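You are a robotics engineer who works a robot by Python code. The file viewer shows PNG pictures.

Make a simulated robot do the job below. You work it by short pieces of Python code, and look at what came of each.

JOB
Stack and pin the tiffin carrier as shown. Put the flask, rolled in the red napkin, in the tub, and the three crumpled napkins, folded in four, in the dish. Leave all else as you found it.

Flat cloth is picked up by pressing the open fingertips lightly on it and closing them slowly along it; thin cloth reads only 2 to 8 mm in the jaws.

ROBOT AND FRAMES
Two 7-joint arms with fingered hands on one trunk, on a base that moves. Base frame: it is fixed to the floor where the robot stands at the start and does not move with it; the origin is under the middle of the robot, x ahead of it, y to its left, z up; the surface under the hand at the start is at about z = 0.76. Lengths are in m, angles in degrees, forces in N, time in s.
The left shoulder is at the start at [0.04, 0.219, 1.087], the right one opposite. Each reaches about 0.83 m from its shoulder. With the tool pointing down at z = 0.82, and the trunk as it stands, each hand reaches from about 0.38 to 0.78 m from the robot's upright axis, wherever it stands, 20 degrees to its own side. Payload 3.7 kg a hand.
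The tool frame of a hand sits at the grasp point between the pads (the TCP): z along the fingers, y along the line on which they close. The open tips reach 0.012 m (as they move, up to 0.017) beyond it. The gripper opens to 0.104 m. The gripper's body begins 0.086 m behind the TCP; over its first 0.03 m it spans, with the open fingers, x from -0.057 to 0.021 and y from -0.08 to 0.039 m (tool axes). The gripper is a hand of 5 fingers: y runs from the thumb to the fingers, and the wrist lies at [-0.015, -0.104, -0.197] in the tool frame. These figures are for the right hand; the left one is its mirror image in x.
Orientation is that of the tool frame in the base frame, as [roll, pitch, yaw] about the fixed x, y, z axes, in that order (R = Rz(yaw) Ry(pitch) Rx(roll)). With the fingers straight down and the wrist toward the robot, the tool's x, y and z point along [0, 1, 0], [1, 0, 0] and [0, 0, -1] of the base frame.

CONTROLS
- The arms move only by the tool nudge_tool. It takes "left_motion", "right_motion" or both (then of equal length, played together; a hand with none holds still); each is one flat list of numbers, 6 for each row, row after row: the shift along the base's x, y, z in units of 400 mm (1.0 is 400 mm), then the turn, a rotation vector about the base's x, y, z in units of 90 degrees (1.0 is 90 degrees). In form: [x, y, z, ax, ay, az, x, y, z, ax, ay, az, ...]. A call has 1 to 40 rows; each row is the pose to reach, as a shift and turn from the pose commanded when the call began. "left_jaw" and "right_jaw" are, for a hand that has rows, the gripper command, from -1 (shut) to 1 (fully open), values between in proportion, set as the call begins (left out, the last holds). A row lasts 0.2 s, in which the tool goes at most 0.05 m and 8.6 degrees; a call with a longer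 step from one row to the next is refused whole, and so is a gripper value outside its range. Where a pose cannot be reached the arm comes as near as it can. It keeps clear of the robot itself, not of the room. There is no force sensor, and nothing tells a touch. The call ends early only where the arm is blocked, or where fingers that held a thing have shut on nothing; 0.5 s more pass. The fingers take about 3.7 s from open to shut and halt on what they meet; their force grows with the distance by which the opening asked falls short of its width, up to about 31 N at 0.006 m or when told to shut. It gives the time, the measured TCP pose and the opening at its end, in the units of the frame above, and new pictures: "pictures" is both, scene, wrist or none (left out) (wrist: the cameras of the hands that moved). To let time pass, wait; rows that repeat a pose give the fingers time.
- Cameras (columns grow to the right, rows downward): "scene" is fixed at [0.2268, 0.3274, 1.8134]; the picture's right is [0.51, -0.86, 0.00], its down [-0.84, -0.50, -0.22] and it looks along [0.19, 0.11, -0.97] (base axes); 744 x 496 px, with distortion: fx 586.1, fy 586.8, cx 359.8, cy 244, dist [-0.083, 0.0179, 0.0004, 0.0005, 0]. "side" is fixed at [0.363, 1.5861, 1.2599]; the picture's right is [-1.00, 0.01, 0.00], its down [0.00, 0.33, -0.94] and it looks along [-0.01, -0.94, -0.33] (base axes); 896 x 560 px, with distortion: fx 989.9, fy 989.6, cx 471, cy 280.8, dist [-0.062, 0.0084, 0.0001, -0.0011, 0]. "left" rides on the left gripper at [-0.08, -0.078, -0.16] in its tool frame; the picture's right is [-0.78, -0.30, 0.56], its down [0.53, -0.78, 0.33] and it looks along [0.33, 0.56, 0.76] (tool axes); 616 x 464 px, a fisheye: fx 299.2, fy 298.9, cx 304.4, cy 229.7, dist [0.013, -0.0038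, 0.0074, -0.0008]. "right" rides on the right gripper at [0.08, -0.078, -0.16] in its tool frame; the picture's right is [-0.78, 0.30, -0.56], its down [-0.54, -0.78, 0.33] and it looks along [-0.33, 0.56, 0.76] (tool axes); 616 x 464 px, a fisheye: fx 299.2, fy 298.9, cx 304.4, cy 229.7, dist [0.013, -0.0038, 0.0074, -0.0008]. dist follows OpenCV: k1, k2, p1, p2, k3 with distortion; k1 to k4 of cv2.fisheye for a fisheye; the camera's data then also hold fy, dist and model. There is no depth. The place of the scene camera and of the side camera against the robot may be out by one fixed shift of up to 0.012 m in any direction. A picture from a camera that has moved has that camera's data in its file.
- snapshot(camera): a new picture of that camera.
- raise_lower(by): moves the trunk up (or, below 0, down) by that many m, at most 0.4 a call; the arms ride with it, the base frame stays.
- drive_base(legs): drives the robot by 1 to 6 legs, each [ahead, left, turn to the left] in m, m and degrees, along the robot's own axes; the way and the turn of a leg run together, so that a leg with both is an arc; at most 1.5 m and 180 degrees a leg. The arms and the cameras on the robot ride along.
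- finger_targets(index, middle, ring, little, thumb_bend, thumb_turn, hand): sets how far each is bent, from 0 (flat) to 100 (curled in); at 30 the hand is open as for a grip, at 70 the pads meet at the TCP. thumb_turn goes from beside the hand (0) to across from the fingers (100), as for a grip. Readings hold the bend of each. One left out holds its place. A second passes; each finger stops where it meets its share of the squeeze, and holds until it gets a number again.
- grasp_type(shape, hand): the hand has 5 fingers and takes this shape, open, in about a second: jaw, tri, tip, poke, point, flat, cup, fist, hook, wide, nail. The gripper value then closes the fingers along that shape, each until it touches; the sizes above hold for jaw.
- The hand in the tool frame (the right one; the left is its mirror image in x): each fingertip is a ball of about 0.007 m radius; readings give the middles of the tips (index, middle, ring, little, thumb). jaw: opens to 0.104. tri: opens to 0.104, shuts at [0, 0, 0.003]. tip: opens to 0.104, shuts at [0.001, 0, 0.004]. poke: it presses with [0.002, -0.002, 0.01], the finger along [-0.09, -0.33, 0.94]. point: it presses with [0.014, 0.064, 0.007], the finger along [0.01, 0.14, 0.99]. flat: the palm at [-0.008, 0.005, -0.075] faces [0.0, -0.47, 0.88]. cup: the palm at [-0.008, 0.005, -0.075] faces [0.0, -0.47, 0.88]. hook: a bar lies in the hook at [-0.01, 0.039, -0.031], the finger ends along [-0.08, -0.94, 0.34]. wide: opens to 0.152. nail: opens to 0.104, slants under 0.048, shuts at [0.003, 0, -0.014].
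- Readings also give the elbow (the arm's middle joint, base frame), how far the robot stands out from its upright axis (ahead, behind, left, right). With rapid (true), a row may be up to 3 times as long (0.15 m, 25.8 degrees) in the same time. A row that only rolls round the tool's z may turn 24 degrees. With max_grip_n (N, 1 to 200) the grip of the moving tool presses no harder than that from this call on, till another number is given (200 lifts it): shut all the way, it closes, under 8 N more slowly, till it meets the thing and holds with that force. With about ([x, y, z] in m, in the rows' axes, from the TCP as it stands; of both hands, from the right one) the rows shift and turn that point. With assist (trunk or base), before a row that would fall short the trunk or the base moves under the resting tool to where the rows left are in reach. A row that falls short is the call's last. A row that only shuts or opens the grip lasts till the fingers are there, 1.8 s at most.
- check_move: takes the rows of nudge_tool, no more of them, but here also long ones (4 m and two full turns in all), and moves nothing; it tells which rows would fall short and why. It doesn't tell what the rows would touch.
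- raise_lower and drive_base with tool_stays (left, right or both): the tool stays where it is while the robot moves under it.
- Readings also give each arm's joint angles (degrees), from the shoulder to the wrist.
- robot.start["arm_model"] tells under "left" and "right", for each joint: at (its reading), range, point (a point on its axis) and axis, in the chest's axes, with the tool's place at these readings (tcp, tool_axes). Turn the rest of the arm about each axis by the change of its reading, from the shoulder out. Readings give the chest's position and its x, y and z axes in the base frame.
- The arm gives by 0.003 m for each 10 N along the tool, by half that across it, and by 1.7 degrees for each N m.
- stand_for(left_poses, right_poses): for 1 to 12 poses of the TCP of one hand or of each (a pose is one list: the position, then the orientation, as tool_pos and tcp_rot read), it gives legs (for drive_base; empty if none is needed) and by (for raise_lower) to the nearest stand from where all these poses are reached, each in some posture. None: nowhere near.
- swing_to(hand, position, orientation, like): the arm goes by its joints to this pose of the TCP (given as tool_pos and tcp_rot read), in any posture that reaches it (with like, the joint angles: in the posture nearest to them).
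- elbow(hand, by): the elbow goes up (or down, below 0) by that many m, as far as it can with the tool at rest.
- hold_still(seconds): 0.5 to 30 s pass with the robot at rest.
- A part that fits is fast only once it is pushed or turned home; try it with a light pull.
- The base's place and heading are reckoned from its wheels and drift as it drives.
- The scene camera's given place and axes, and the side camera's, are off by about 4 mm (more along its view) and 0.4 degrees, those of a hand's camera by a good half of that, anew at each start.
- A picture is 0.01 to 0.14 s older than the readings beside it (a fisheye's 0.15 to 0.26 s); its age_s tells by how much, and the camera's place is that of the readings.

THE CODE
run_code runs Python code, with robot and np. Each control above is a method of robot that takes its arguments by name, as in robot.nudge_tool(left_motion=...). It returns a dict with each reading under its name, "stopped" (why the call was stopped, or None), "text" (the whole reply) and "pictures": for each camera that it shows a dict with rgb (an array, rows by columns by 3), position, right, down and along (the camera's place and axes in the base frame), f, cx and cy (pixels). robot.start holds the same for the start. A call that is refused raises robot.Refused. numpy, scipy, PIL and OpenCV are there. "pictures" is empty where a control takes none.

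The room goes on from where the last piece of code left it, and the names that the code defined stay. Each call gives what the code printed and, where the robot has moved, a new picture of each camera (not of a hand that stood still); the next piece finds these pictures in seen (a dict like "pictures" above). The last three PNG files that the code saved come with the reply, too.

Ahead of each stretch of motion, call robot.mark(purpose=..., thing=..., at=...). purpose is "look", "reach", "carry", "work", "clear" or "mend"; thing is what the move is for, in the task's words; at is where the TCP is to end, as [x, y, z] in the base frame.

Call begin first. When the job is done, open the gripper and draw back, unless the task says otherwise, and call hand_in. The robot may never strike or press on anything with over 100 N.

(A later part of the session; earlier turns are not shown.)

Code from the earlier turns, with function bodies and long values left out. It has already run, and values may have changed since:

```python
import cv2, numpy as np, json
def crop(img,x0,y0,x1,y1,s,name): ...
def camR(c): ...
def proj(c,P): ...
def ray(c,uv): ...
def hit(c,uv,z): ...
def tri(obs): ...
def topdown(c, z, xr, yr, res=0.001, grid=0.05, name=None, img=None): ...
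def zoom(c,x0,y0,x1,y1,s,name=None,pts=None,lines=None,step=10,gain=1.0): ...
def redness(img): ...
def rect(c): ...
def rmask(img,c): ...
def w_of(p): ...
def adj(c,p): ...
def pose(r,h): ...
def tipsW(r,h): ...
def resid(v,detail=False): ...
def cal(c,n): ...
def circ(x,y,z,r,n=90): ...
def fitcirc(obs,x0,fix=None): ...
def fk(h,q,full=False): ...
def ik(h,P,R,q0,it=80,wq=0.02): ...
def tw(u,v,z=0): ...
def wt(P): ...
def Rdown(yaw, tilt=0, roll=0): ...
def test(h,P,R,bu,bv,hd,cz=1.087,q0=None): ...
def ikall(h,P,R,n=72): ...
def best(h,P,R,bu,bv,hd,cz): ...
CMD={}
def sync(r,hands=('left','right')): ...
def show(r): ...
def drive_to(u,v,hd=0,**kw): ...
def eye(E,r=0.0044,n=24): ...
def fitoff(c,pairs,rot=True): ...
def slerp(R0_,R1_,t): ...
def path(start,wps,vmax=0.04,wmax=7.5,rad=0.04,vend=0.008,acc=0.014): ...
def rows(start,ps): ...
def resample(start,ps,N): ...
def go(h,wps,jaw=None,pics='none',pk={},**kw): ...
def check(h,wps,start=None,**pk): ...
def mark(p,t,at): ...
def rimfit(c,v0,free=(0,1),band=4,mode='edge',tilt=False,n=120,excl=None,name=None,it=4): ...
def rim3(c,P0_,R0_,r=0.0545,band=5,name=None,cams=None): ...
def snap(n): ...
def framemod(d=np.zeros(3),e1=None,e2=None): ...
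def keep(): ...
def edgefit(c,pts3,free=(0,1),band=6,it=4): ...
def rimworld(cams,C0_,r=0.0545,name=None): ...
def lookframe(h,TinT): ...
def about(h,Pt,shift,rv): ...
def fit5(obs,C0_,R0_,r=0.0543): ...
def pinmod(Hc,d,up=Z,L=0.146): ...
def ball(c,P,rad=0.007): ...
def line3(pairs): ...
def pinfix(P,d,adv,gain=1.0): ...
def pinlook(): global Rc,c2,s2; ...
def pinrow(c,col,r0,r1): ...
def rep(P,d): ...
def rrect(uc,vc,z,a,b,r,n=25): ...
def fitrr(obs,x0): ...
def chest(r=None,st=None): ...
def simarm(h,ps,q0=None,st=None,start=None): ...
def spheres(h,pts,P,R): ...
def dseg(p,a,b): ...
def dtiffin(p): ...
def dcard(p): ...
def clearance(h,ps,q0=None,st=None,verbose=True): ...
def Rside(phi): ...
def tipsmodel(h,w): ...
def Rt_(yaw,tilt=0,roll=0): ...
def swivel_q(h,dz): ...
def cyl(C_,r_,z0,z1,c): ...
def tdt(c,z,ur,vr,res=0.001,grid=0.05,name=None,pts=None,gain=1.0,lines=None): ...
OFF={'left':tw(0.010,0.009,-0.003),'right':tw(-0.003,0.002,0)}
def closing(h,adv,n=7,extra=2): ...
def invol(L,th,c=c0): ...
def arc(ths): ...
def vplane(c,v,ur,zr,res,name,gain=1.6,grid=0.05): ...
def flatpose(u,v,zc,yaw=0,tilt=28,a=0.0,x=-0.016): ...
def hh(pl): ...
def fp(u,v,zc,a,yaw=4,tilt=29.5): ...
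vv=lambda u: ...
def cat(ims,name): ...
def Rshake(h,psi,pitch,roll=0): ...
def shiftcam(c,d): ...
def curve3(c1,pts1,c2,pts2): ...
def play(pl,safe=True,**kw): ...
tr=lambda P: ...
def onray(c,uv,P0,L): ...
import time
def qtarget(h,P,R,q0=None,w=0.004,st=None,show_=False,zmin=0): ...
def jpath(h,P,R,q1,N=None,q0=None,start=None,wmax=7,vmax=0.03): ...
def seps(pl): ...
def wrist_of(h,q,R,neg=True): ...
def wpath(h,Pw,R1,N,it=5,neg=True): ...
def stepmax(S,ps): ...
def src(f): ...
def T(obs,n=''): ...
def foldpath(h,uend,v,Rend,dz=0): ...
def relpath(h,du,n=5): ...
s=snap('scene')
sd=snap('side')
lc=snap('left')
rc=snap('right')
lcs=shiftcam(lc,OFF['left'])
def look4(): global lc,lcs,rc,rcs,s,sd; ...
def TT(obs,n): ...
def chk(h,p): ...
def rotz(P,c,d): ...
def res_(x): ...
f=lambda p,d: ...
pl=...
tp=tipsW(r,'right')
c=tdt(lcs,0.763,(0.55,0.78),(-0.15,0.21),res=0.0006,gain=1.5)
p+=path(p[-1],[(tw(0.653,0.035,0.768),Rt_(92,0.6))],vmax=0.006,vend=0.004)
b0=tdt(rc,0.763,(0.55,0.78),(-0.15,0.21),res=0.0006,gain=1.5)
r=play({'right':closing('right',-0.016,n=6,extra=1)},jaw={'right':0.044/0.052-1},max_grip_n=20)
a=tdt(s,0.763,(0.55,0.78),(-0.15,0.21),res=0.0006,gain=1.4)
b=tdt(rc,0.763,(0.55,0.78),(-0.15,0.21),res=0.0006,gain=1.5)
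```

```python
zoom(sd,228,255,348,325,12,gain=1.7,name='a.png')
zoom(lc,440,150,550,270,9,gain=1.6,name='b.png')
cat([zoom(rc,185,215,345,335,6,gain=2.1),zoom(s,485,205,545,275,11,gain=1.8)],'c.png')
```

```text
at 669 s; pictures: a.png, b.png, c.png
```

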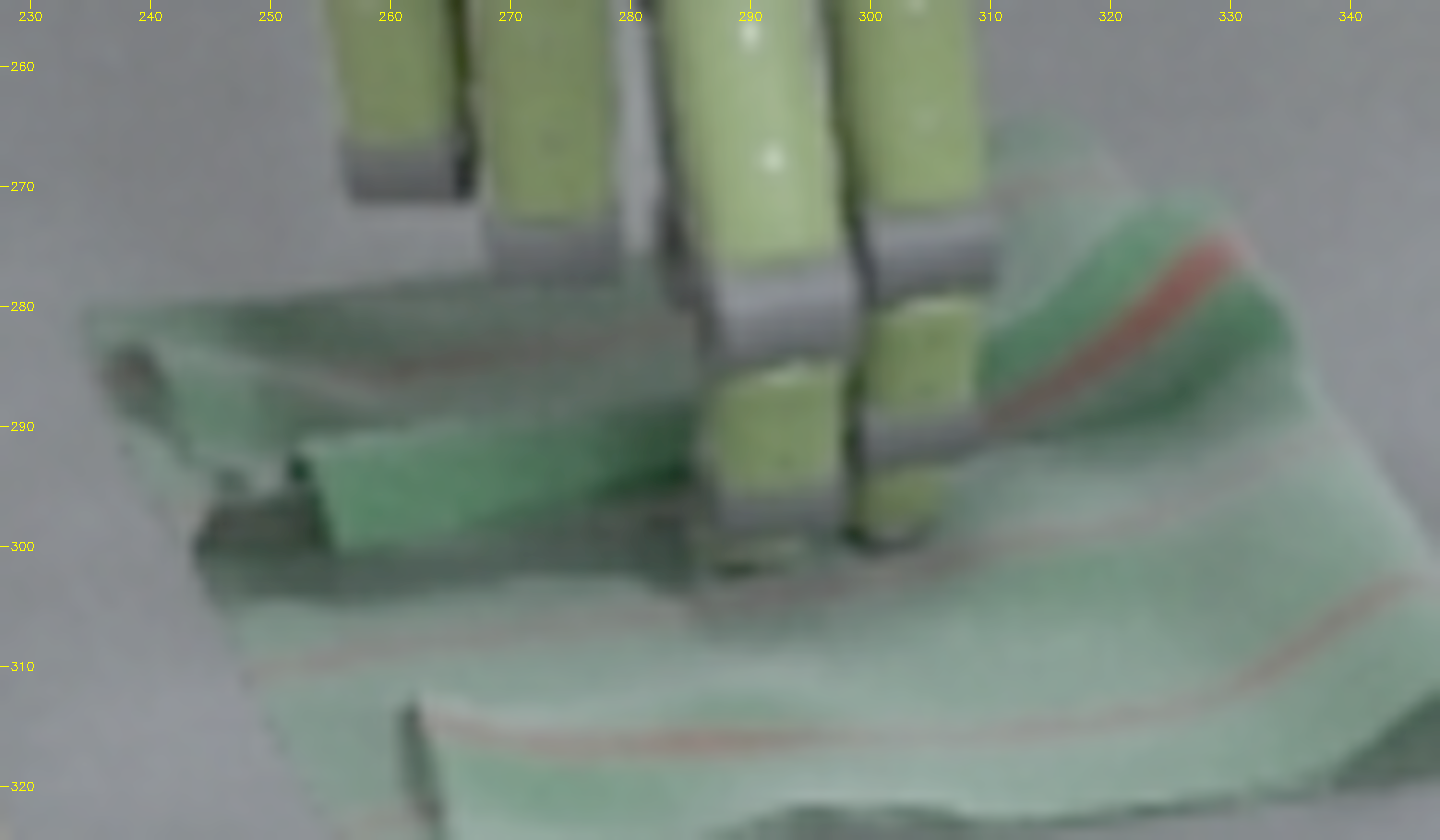

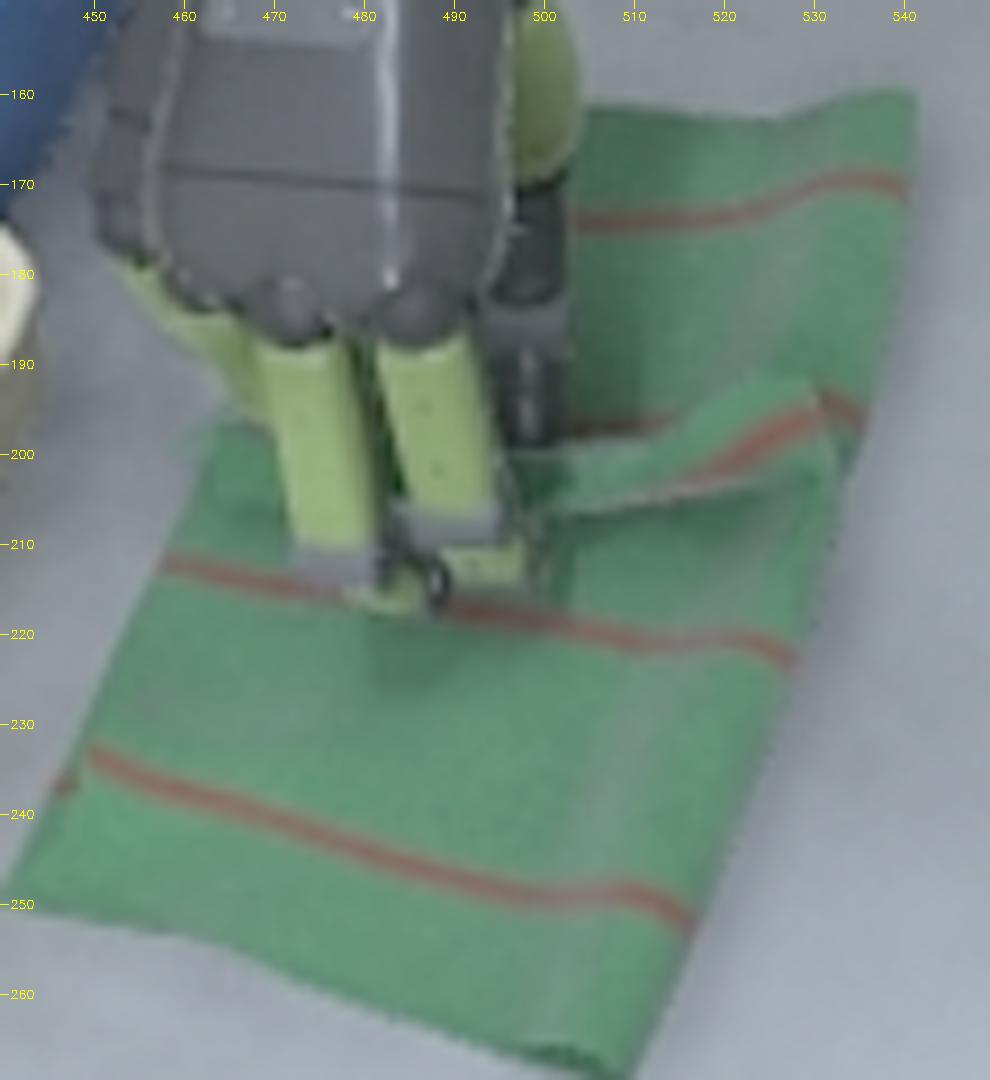

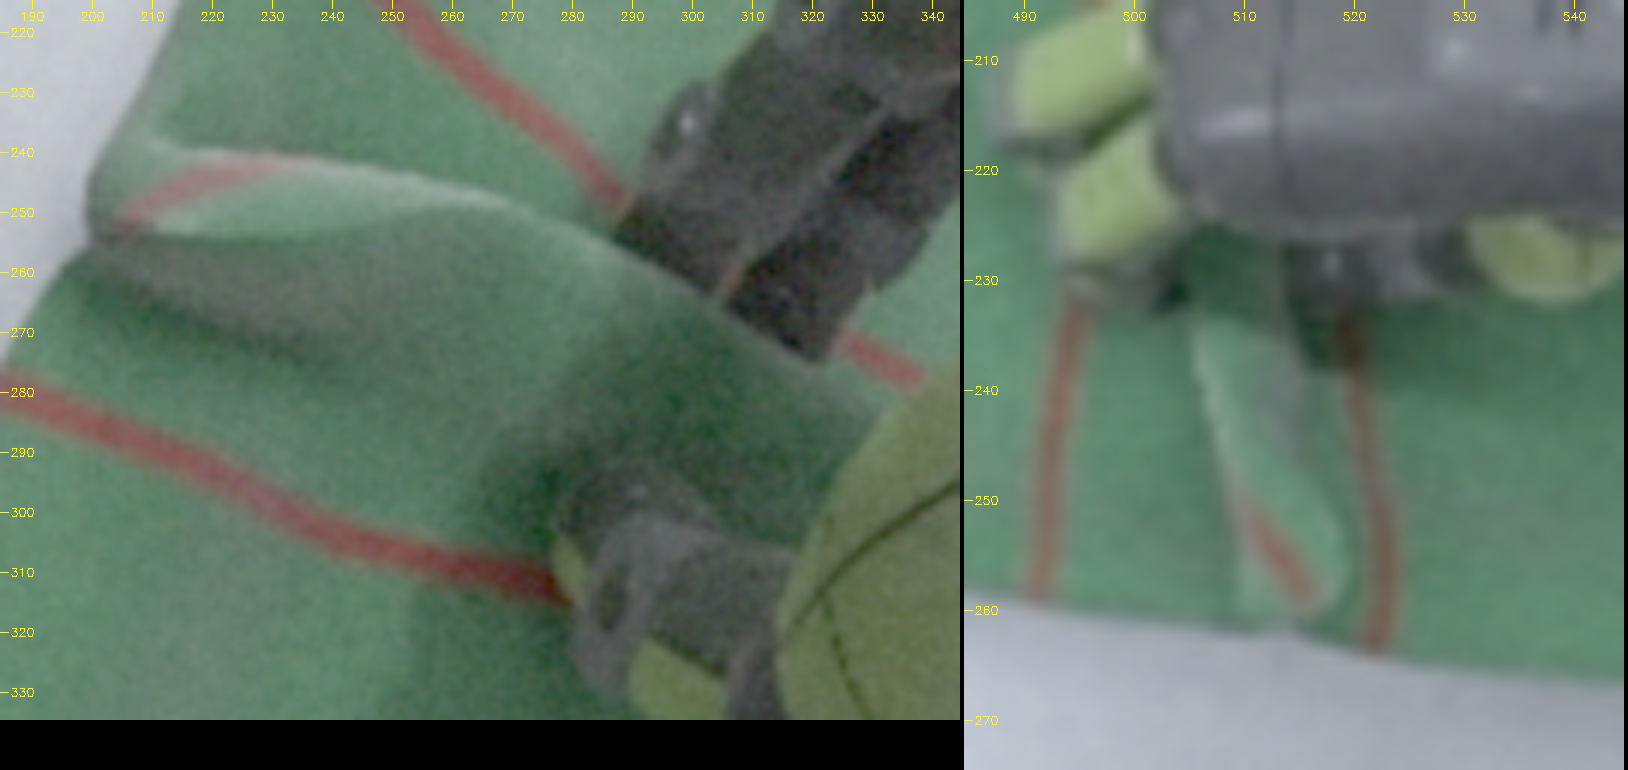

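```python
mark('mend','green napkin',tw(0.653,0.029,0.769))
Pc,Rc_=CMD['right']
p=[(Pc+tw(0,0.010,0.001)*min(1,k/4),Rc_) for k in range(1,6)]
r=play({'right':p},jaw={'right':0.056/0.052-1})
print([np.round(wt(p),4) for p in tipsW(r,'right')])
look4()
cat([zoom(sd,228,255,368,340,7,gain=1.7),zoom(lc,440,150,550,270,7,gain=1.6)],'a.png')
cat([zoom(rc,175,200,345,350,5,gain=2.1),tdt(s,0.763,(0.55,0.78),(-0.15,0.21),res=0.0004,gain=1.5)],'c.png')
```

```text
t=670.8 stopped=None base=[0.0923, 0.3099, 28.3] chest z=1.210
  left [0.4626, 0.4799, 1.0601] [160.4, -0.1, 73.6] w=0.0300 jaw q [72, 35, -71, 133, 41, -68, 52] elbow(uvz) [0.41 0.69 1.13]
  right [0.6126, 0.2334, 0.7722] [179.8, 0.3, -159.5] w=0.0448 tri q [17, 45, -20, 82, 84, -78, -79] elbow(uvz) [ 0.39 -0.15  1.  ]
[array([0.6459, 0.0561, 0.77  ]), array([0.6627, 0.0562, 0.7703]), array([0.6806, 0.021 , 0.8294]), array([0.6911, 0.0208, 0.8366]), array([0.6554, 0.0023, 0.7696])]
at 672 s; pictures: scene, right, side, a.png, c.png
```

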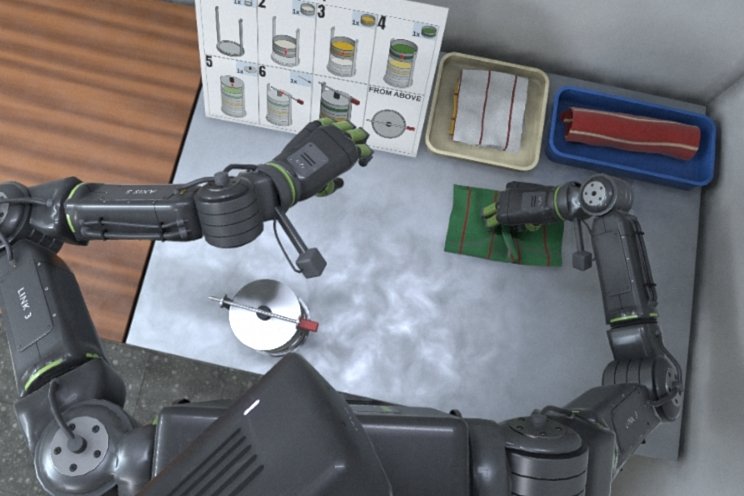

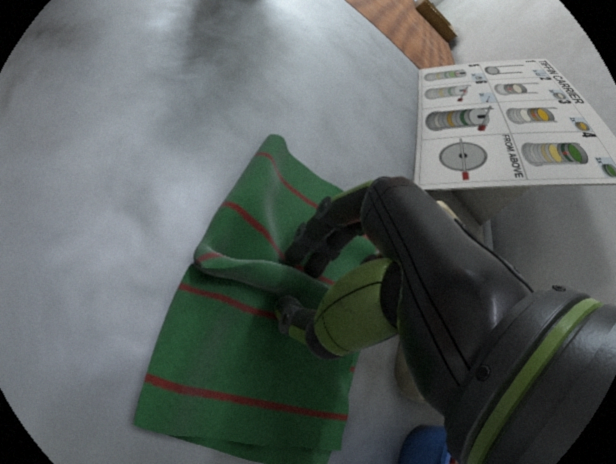

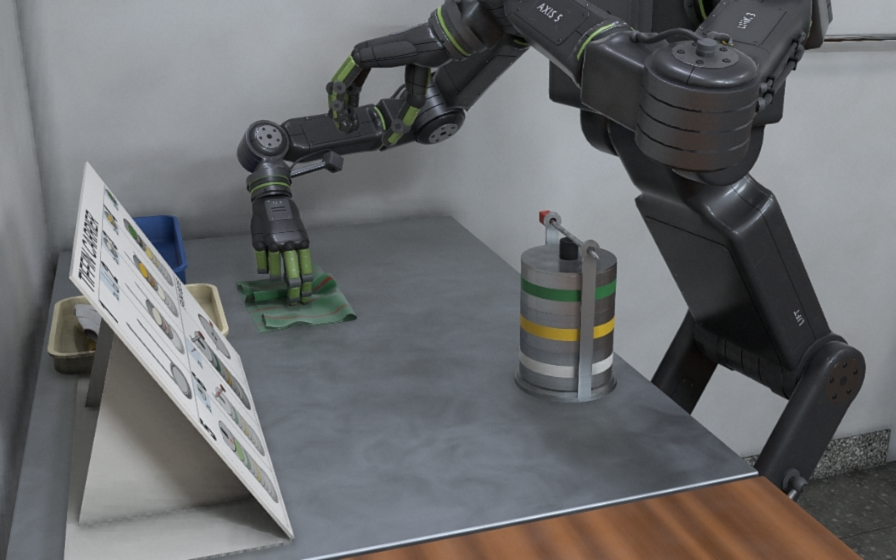

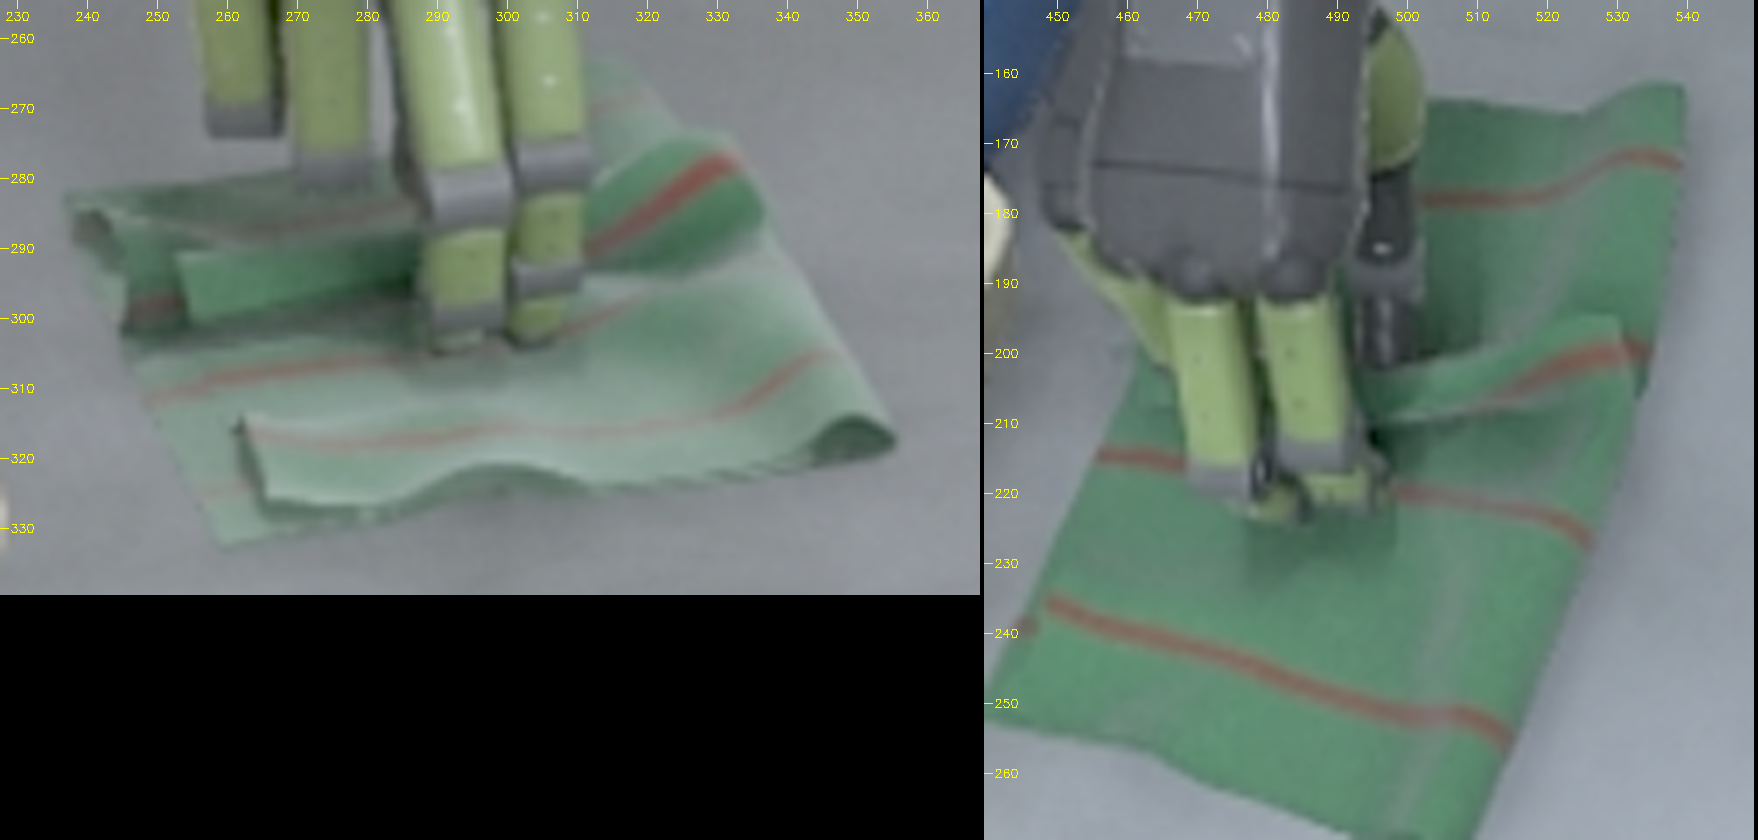

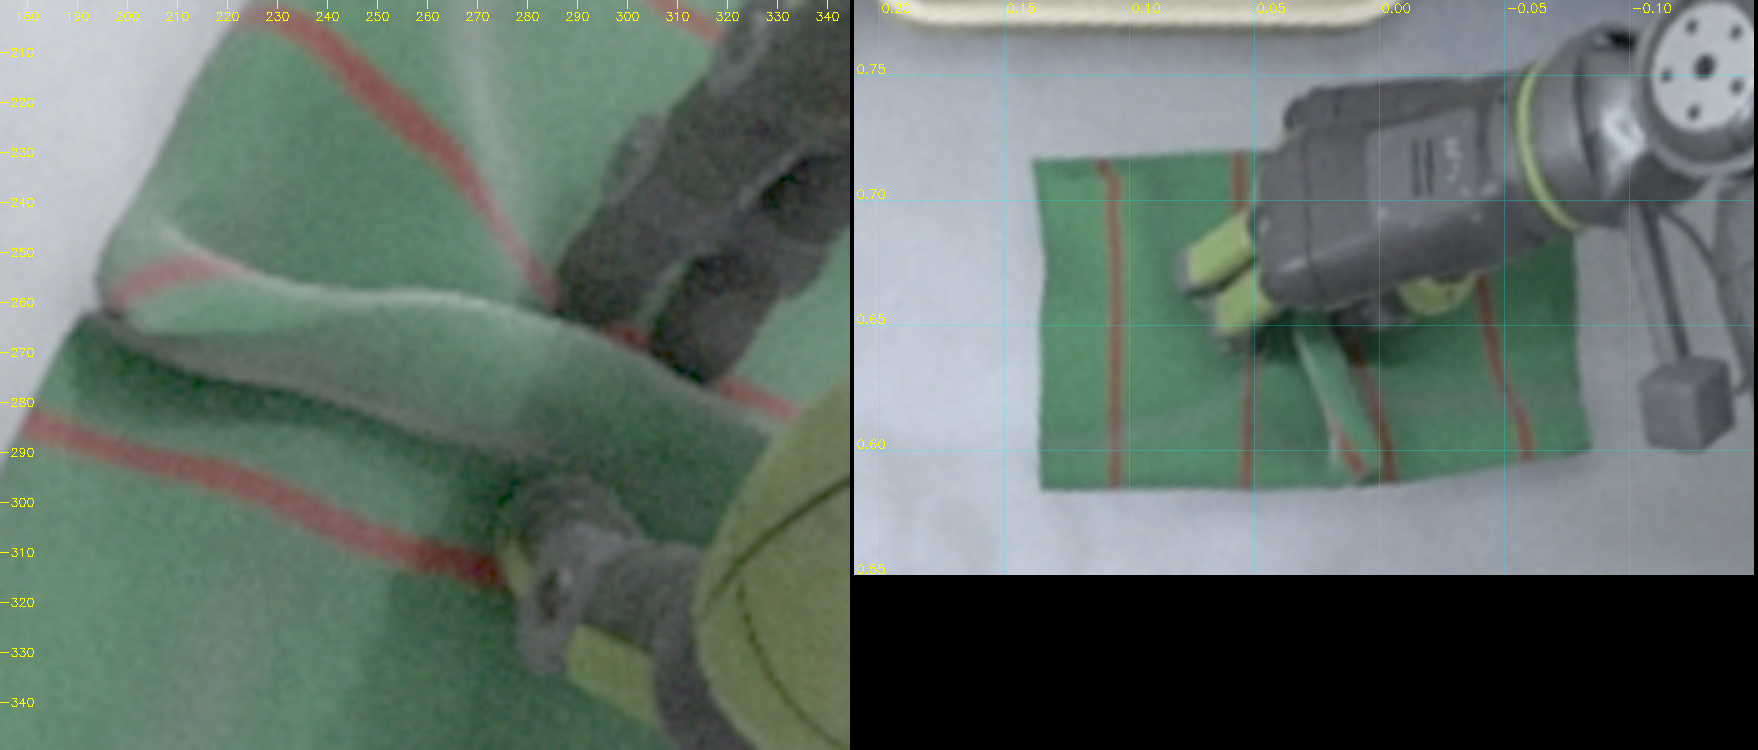

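```python
mark('work','green napkin',tw(0.653,0.022,0.7765))
Pc,Rc_=CMD['right']
r=play({'right':[(tw(0.653,0.029,0.774),Rc_),(tw(0.653,0.028,0.7765),Rc_)]})
print([np.round(wt(p),4) for p in tipsW(r,'right')])
R2=Rt_(94,0.6)
p=[(tw(0.653,0.028-0.006*min(1,k/6),0.7765-0.001*min(1,k/8)),slerp(Rc_,R2,min(1,k/6))) for k in range(1,11)]
r=play({'right':p},jaw={'right':-1},max_grip_n=20)
print([np.round(wt(p),4) for p in tipsW(r,'right')])
look4()
cat([zoom(sd,228,245,368,340,7,gain=1.7),zoom(lc,440,150,550,270,7,gain=1.6)],'a.png')
cat([zoom(rc,175,200,345,350,5,gain=2.1),tdt(s,0.763,(0.55,0.78),(-0.15,0.21),res=0.0004,gain=1.5)],'c.png')
```

```text
t=672.6 stopped=None base=[0.0923, 0.3099, 28.3] chest z=1.209
  left [0.4628, 0.4799, 1.0601] [160.4, -0.1, 73.6] w=0.0300 jaw q [72, 35, -71, 133, 41, -68, 52] elbow(uvz) [0.41 0.69 1.13]
  right [0.6109, 0.2331, 0.7763] [179.3, 0.1, -159.5] w=0.0274 tri q [17, 46, -19, 82, 85, -79, -79] elbow(uvz) [ 0.39 -0.15  1.  ]
[array([0.6435, 0.0485, 0.7724]), array([0.6607, 0.0487, 0.7724]), array([0.6791, 0.0208, 0.8333]), array([0.6886, 0.0211, 0.8388]), array([0.6543, 0.0056, 0.7726])]
t=675.4 stopped=None base=[0.0923, 0.3099, 28.3] chest z=1.210
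  left [0.4628, 0.4799, 1.0601] [160.4, -0.1, 73.6] w=0.0300 jaw q [72, 35, -71, 133, 41, -68, 52] elbow(uvz) [0.41 0.69 1.13]
  right [0.6129, 0.2274, 0.7761] [179.4, -0.2, -157.8] w=0.0000 tri q [18, 46, -19, 81, 85, -80, -81] elbow(uvz) [ 0.39 -0.15  1.  ]
[array([0.6433, 0.0241, 0.7722]), array([0.6614, 0.0258, 0.7703]), array([0.6784, 0.016 , 0.8306]), array([0.6895, 0.017 , 0.8378]), array([0.6551, 0.0088, 0.772 ])]
at 676 s; pictures: scene, right, side, a.png, c.png
```

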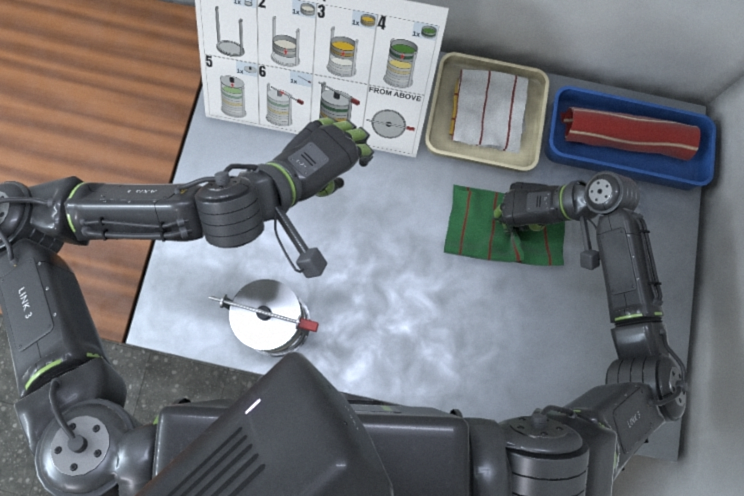

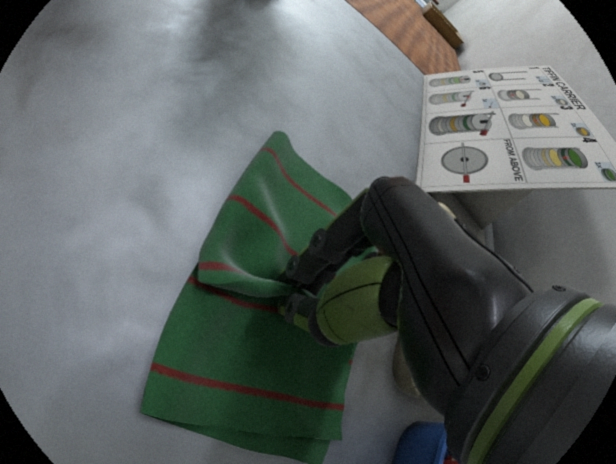

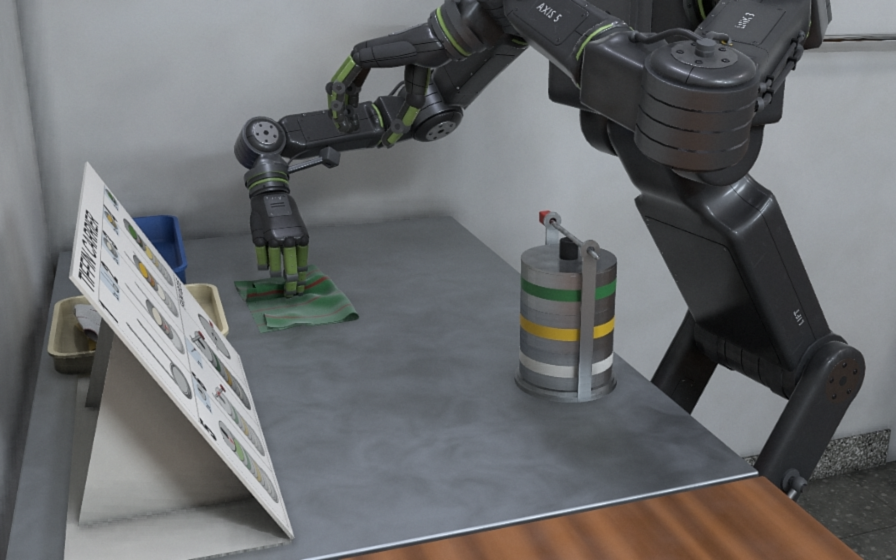

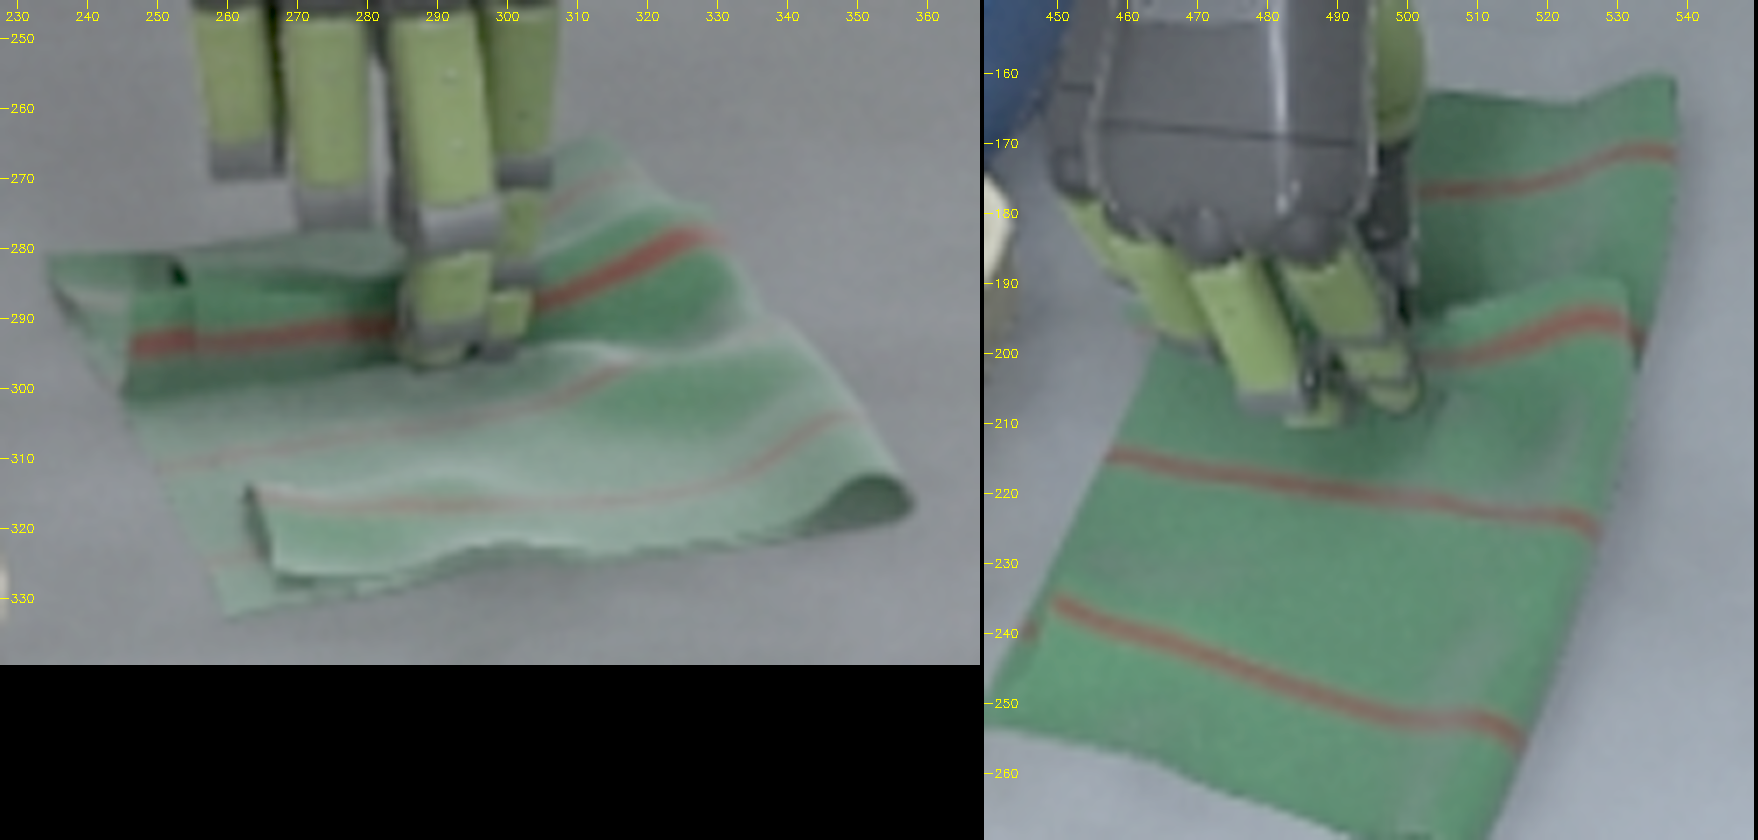

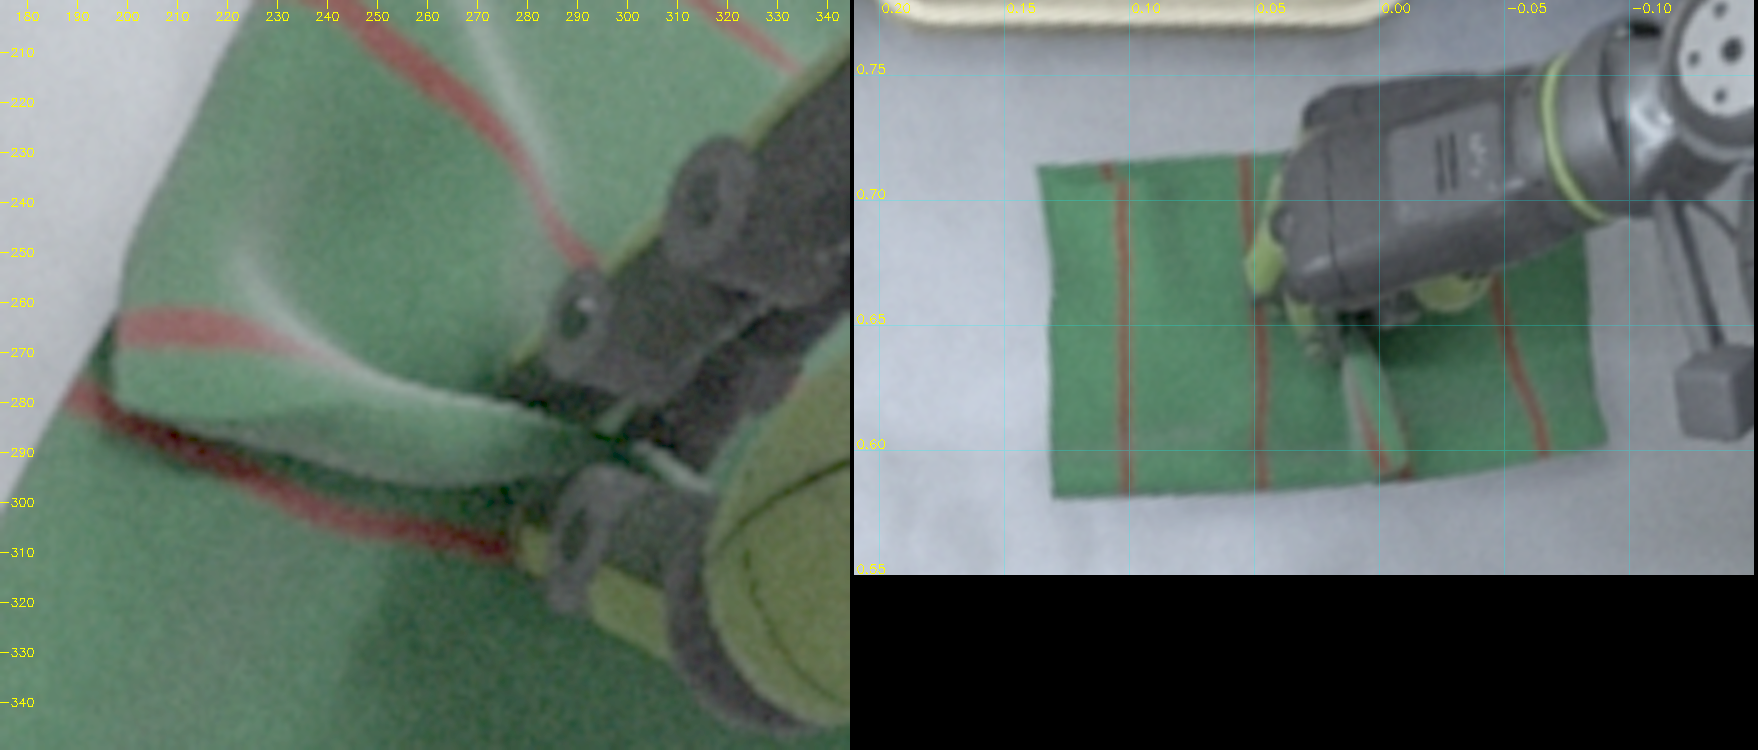

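```python
mark('work','green napkin',tw(0.655,0.02,0.925))
r=go('right',[(tw(0.653,0.020,0.85),Rt_(94,-2)),(tw(0.658,0.022,0.925),Rt_(92,-6))],pk=dict(vmax=0.014,vend=0.006,acc=0.004))
time.sleep(1.0)
look4()
cat([zoom(sd,210,160,370,340,5,gain=1.7),zoom(lc,430,100,560,250,6,gain=1.6)],'a.png')
cat([zoom(rc,150,200,400,420,4,gain=2.1),zoom(s,480,160,580,260,8,gain=1.7)],'c.png')
```

```text
t=679.0 stopped=None base=[0.0923, 0.3099, 28.3] chest z=1.210
  left [0.4629, 0.4799, 1.06] [160.4, -0.1, 73.6] w=0.0300 jaw q [72, 35, -71, 133, 41, -68, 52] elbow(uvz) [0.41 0.69 1.13]
  right [0.6181, 0.2286, 0.9255] [-174.0, 0.1, -159.4] w=0.0000 tri q [29, 54, -18, 98, 87, -93, -59] elbow(uvz) [ 0.42 -0.18  1.05]
at 680 s; pictures: scene, right, side, a.png, c.png
```

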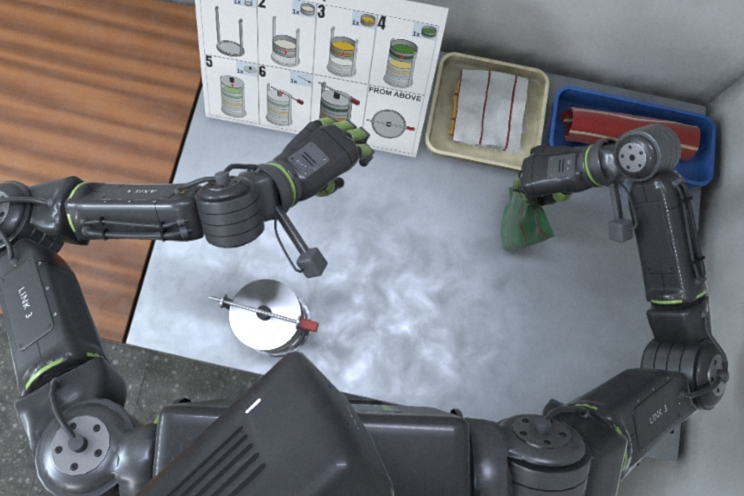

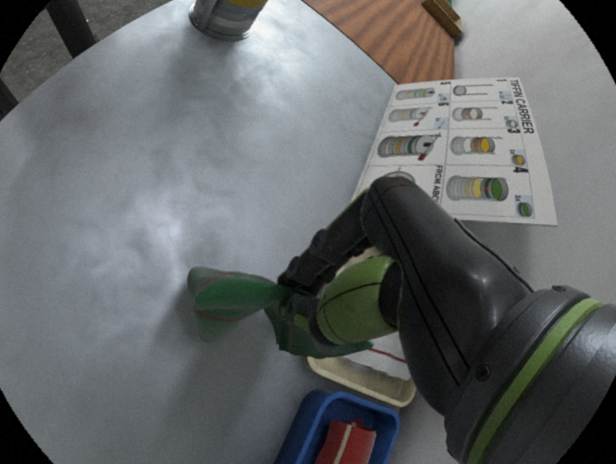

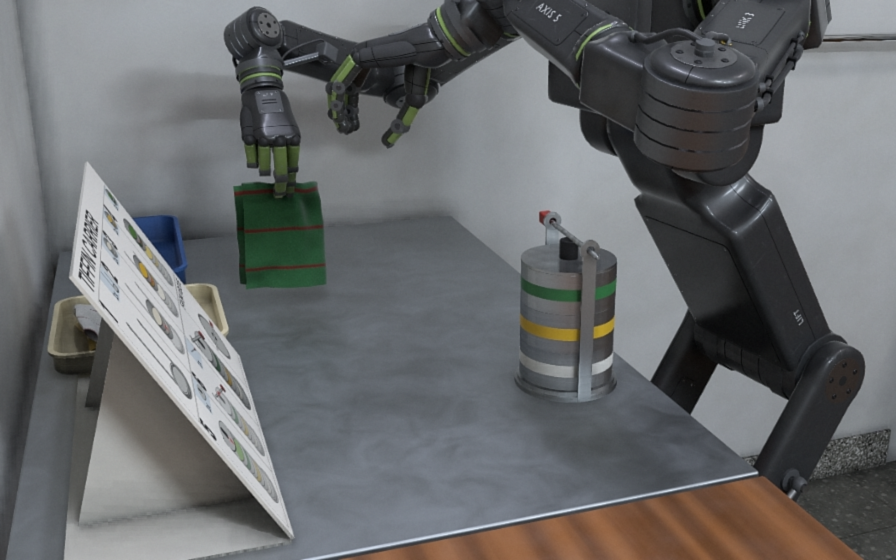

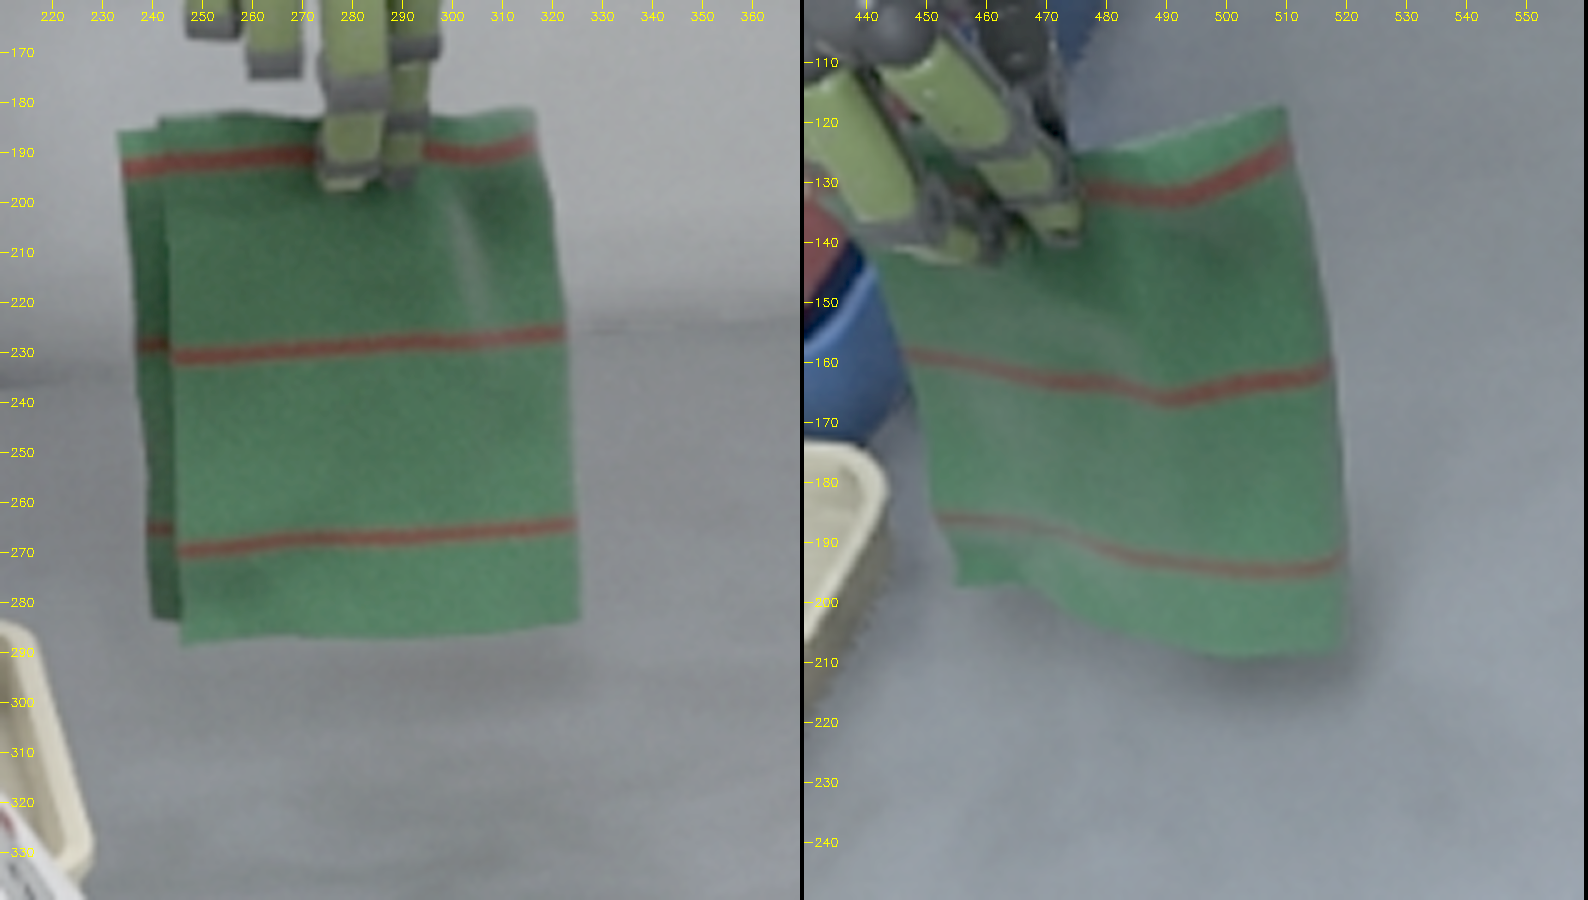

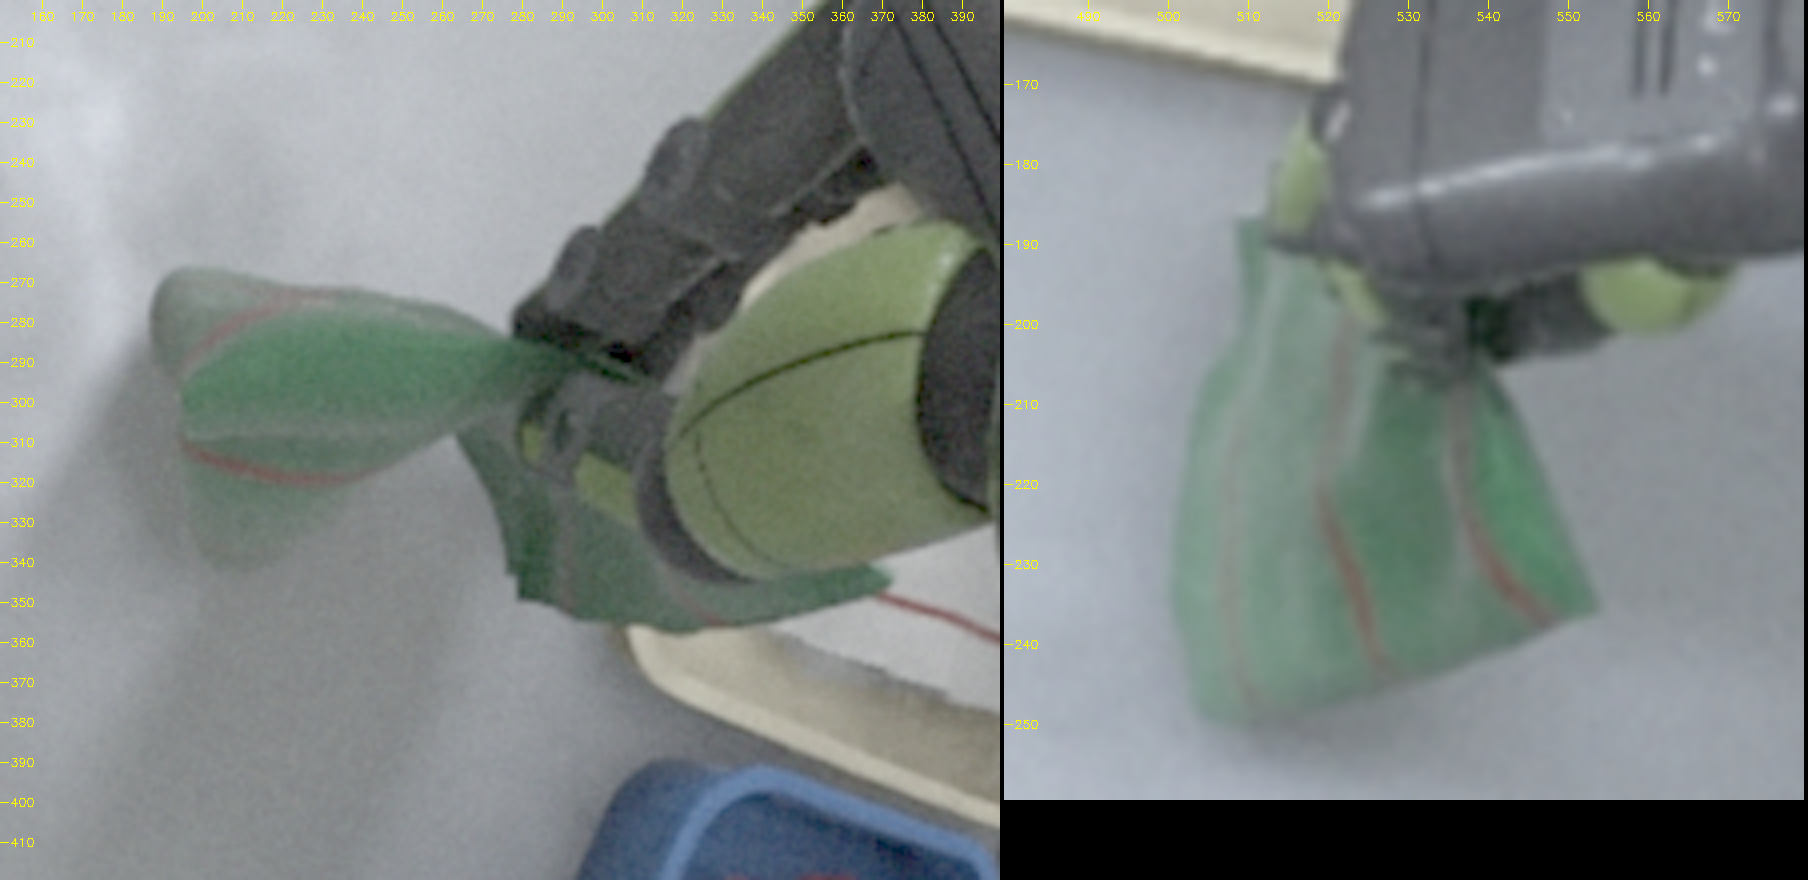

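```python
wps=[(tw(0.705,0.085,0.925),Rt_(22,-12),0.02),(tw(0.748,0.098,0.908),Rt_(0,-15),0.012),(tw(0.81,0.098,0.890),Rt_(0,-15),0.012),(tw(0.84,0.098,0.888),Rt_(0,-15),0.009),(tw(0.866,0.098,0.877),Rt_(0,-13),0.009)]
p=path(CMD['right'],wps,wmax=5,rad=0.02,vend=0.005,acc=0.004)
clearance('right',p); print(len(p),hh({'right':p}))
mark('carry','green napkin',tw(0.905,0.098,0.812))
s_prev=s
r=play({'right':p})
look4()
cat([zoom(rc,110,170,400,460,3.2,gain=1.7),zoom(lc,320,130,490,290,5.5,gain=1.4)],'a.png')
cat([zoom(s_prev,415,40,565,190,6,gain=1.3),zoom(s,415,40,565,190,6,gain=1.3)],'b.png')
```

```text
right clear {'tiffin': (0.29, 'upper', 30), 'wall': (0.105, 'elbow', 0), 'card': (0.072, 'cam', 30), 'table': (0.16, 'knuckle', 30)} ikerr 0.000 end q [55, 23, -33, 58, 31, -79, 23] elbow [ 0.54 -0.02  1.05]
31 (0.122, 'tips', 'cam', 15)
t=687.5 stopped=None base=[0.0923, 0.3099, 28.3] chest z=1.210
  left [0.4626, 0.4806, 1.06] [160.4, -0.1, 73.6] w=0.0300 jaw q [72, 35, -71, 133, 41, -69, 52] elbow(uvz) [0.41 0.69 1.13]
  right [0.7909, 0.367, 0.877] [-167.2, 0.3, 108.4] w=0.0000 tri q [54, 23, -32, 59, 30, -79, 23] elbow(uvz) [ 0.53 -0.02  1.05]
at 688 s; pictures: scene, right, side, a.png, b.png
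```

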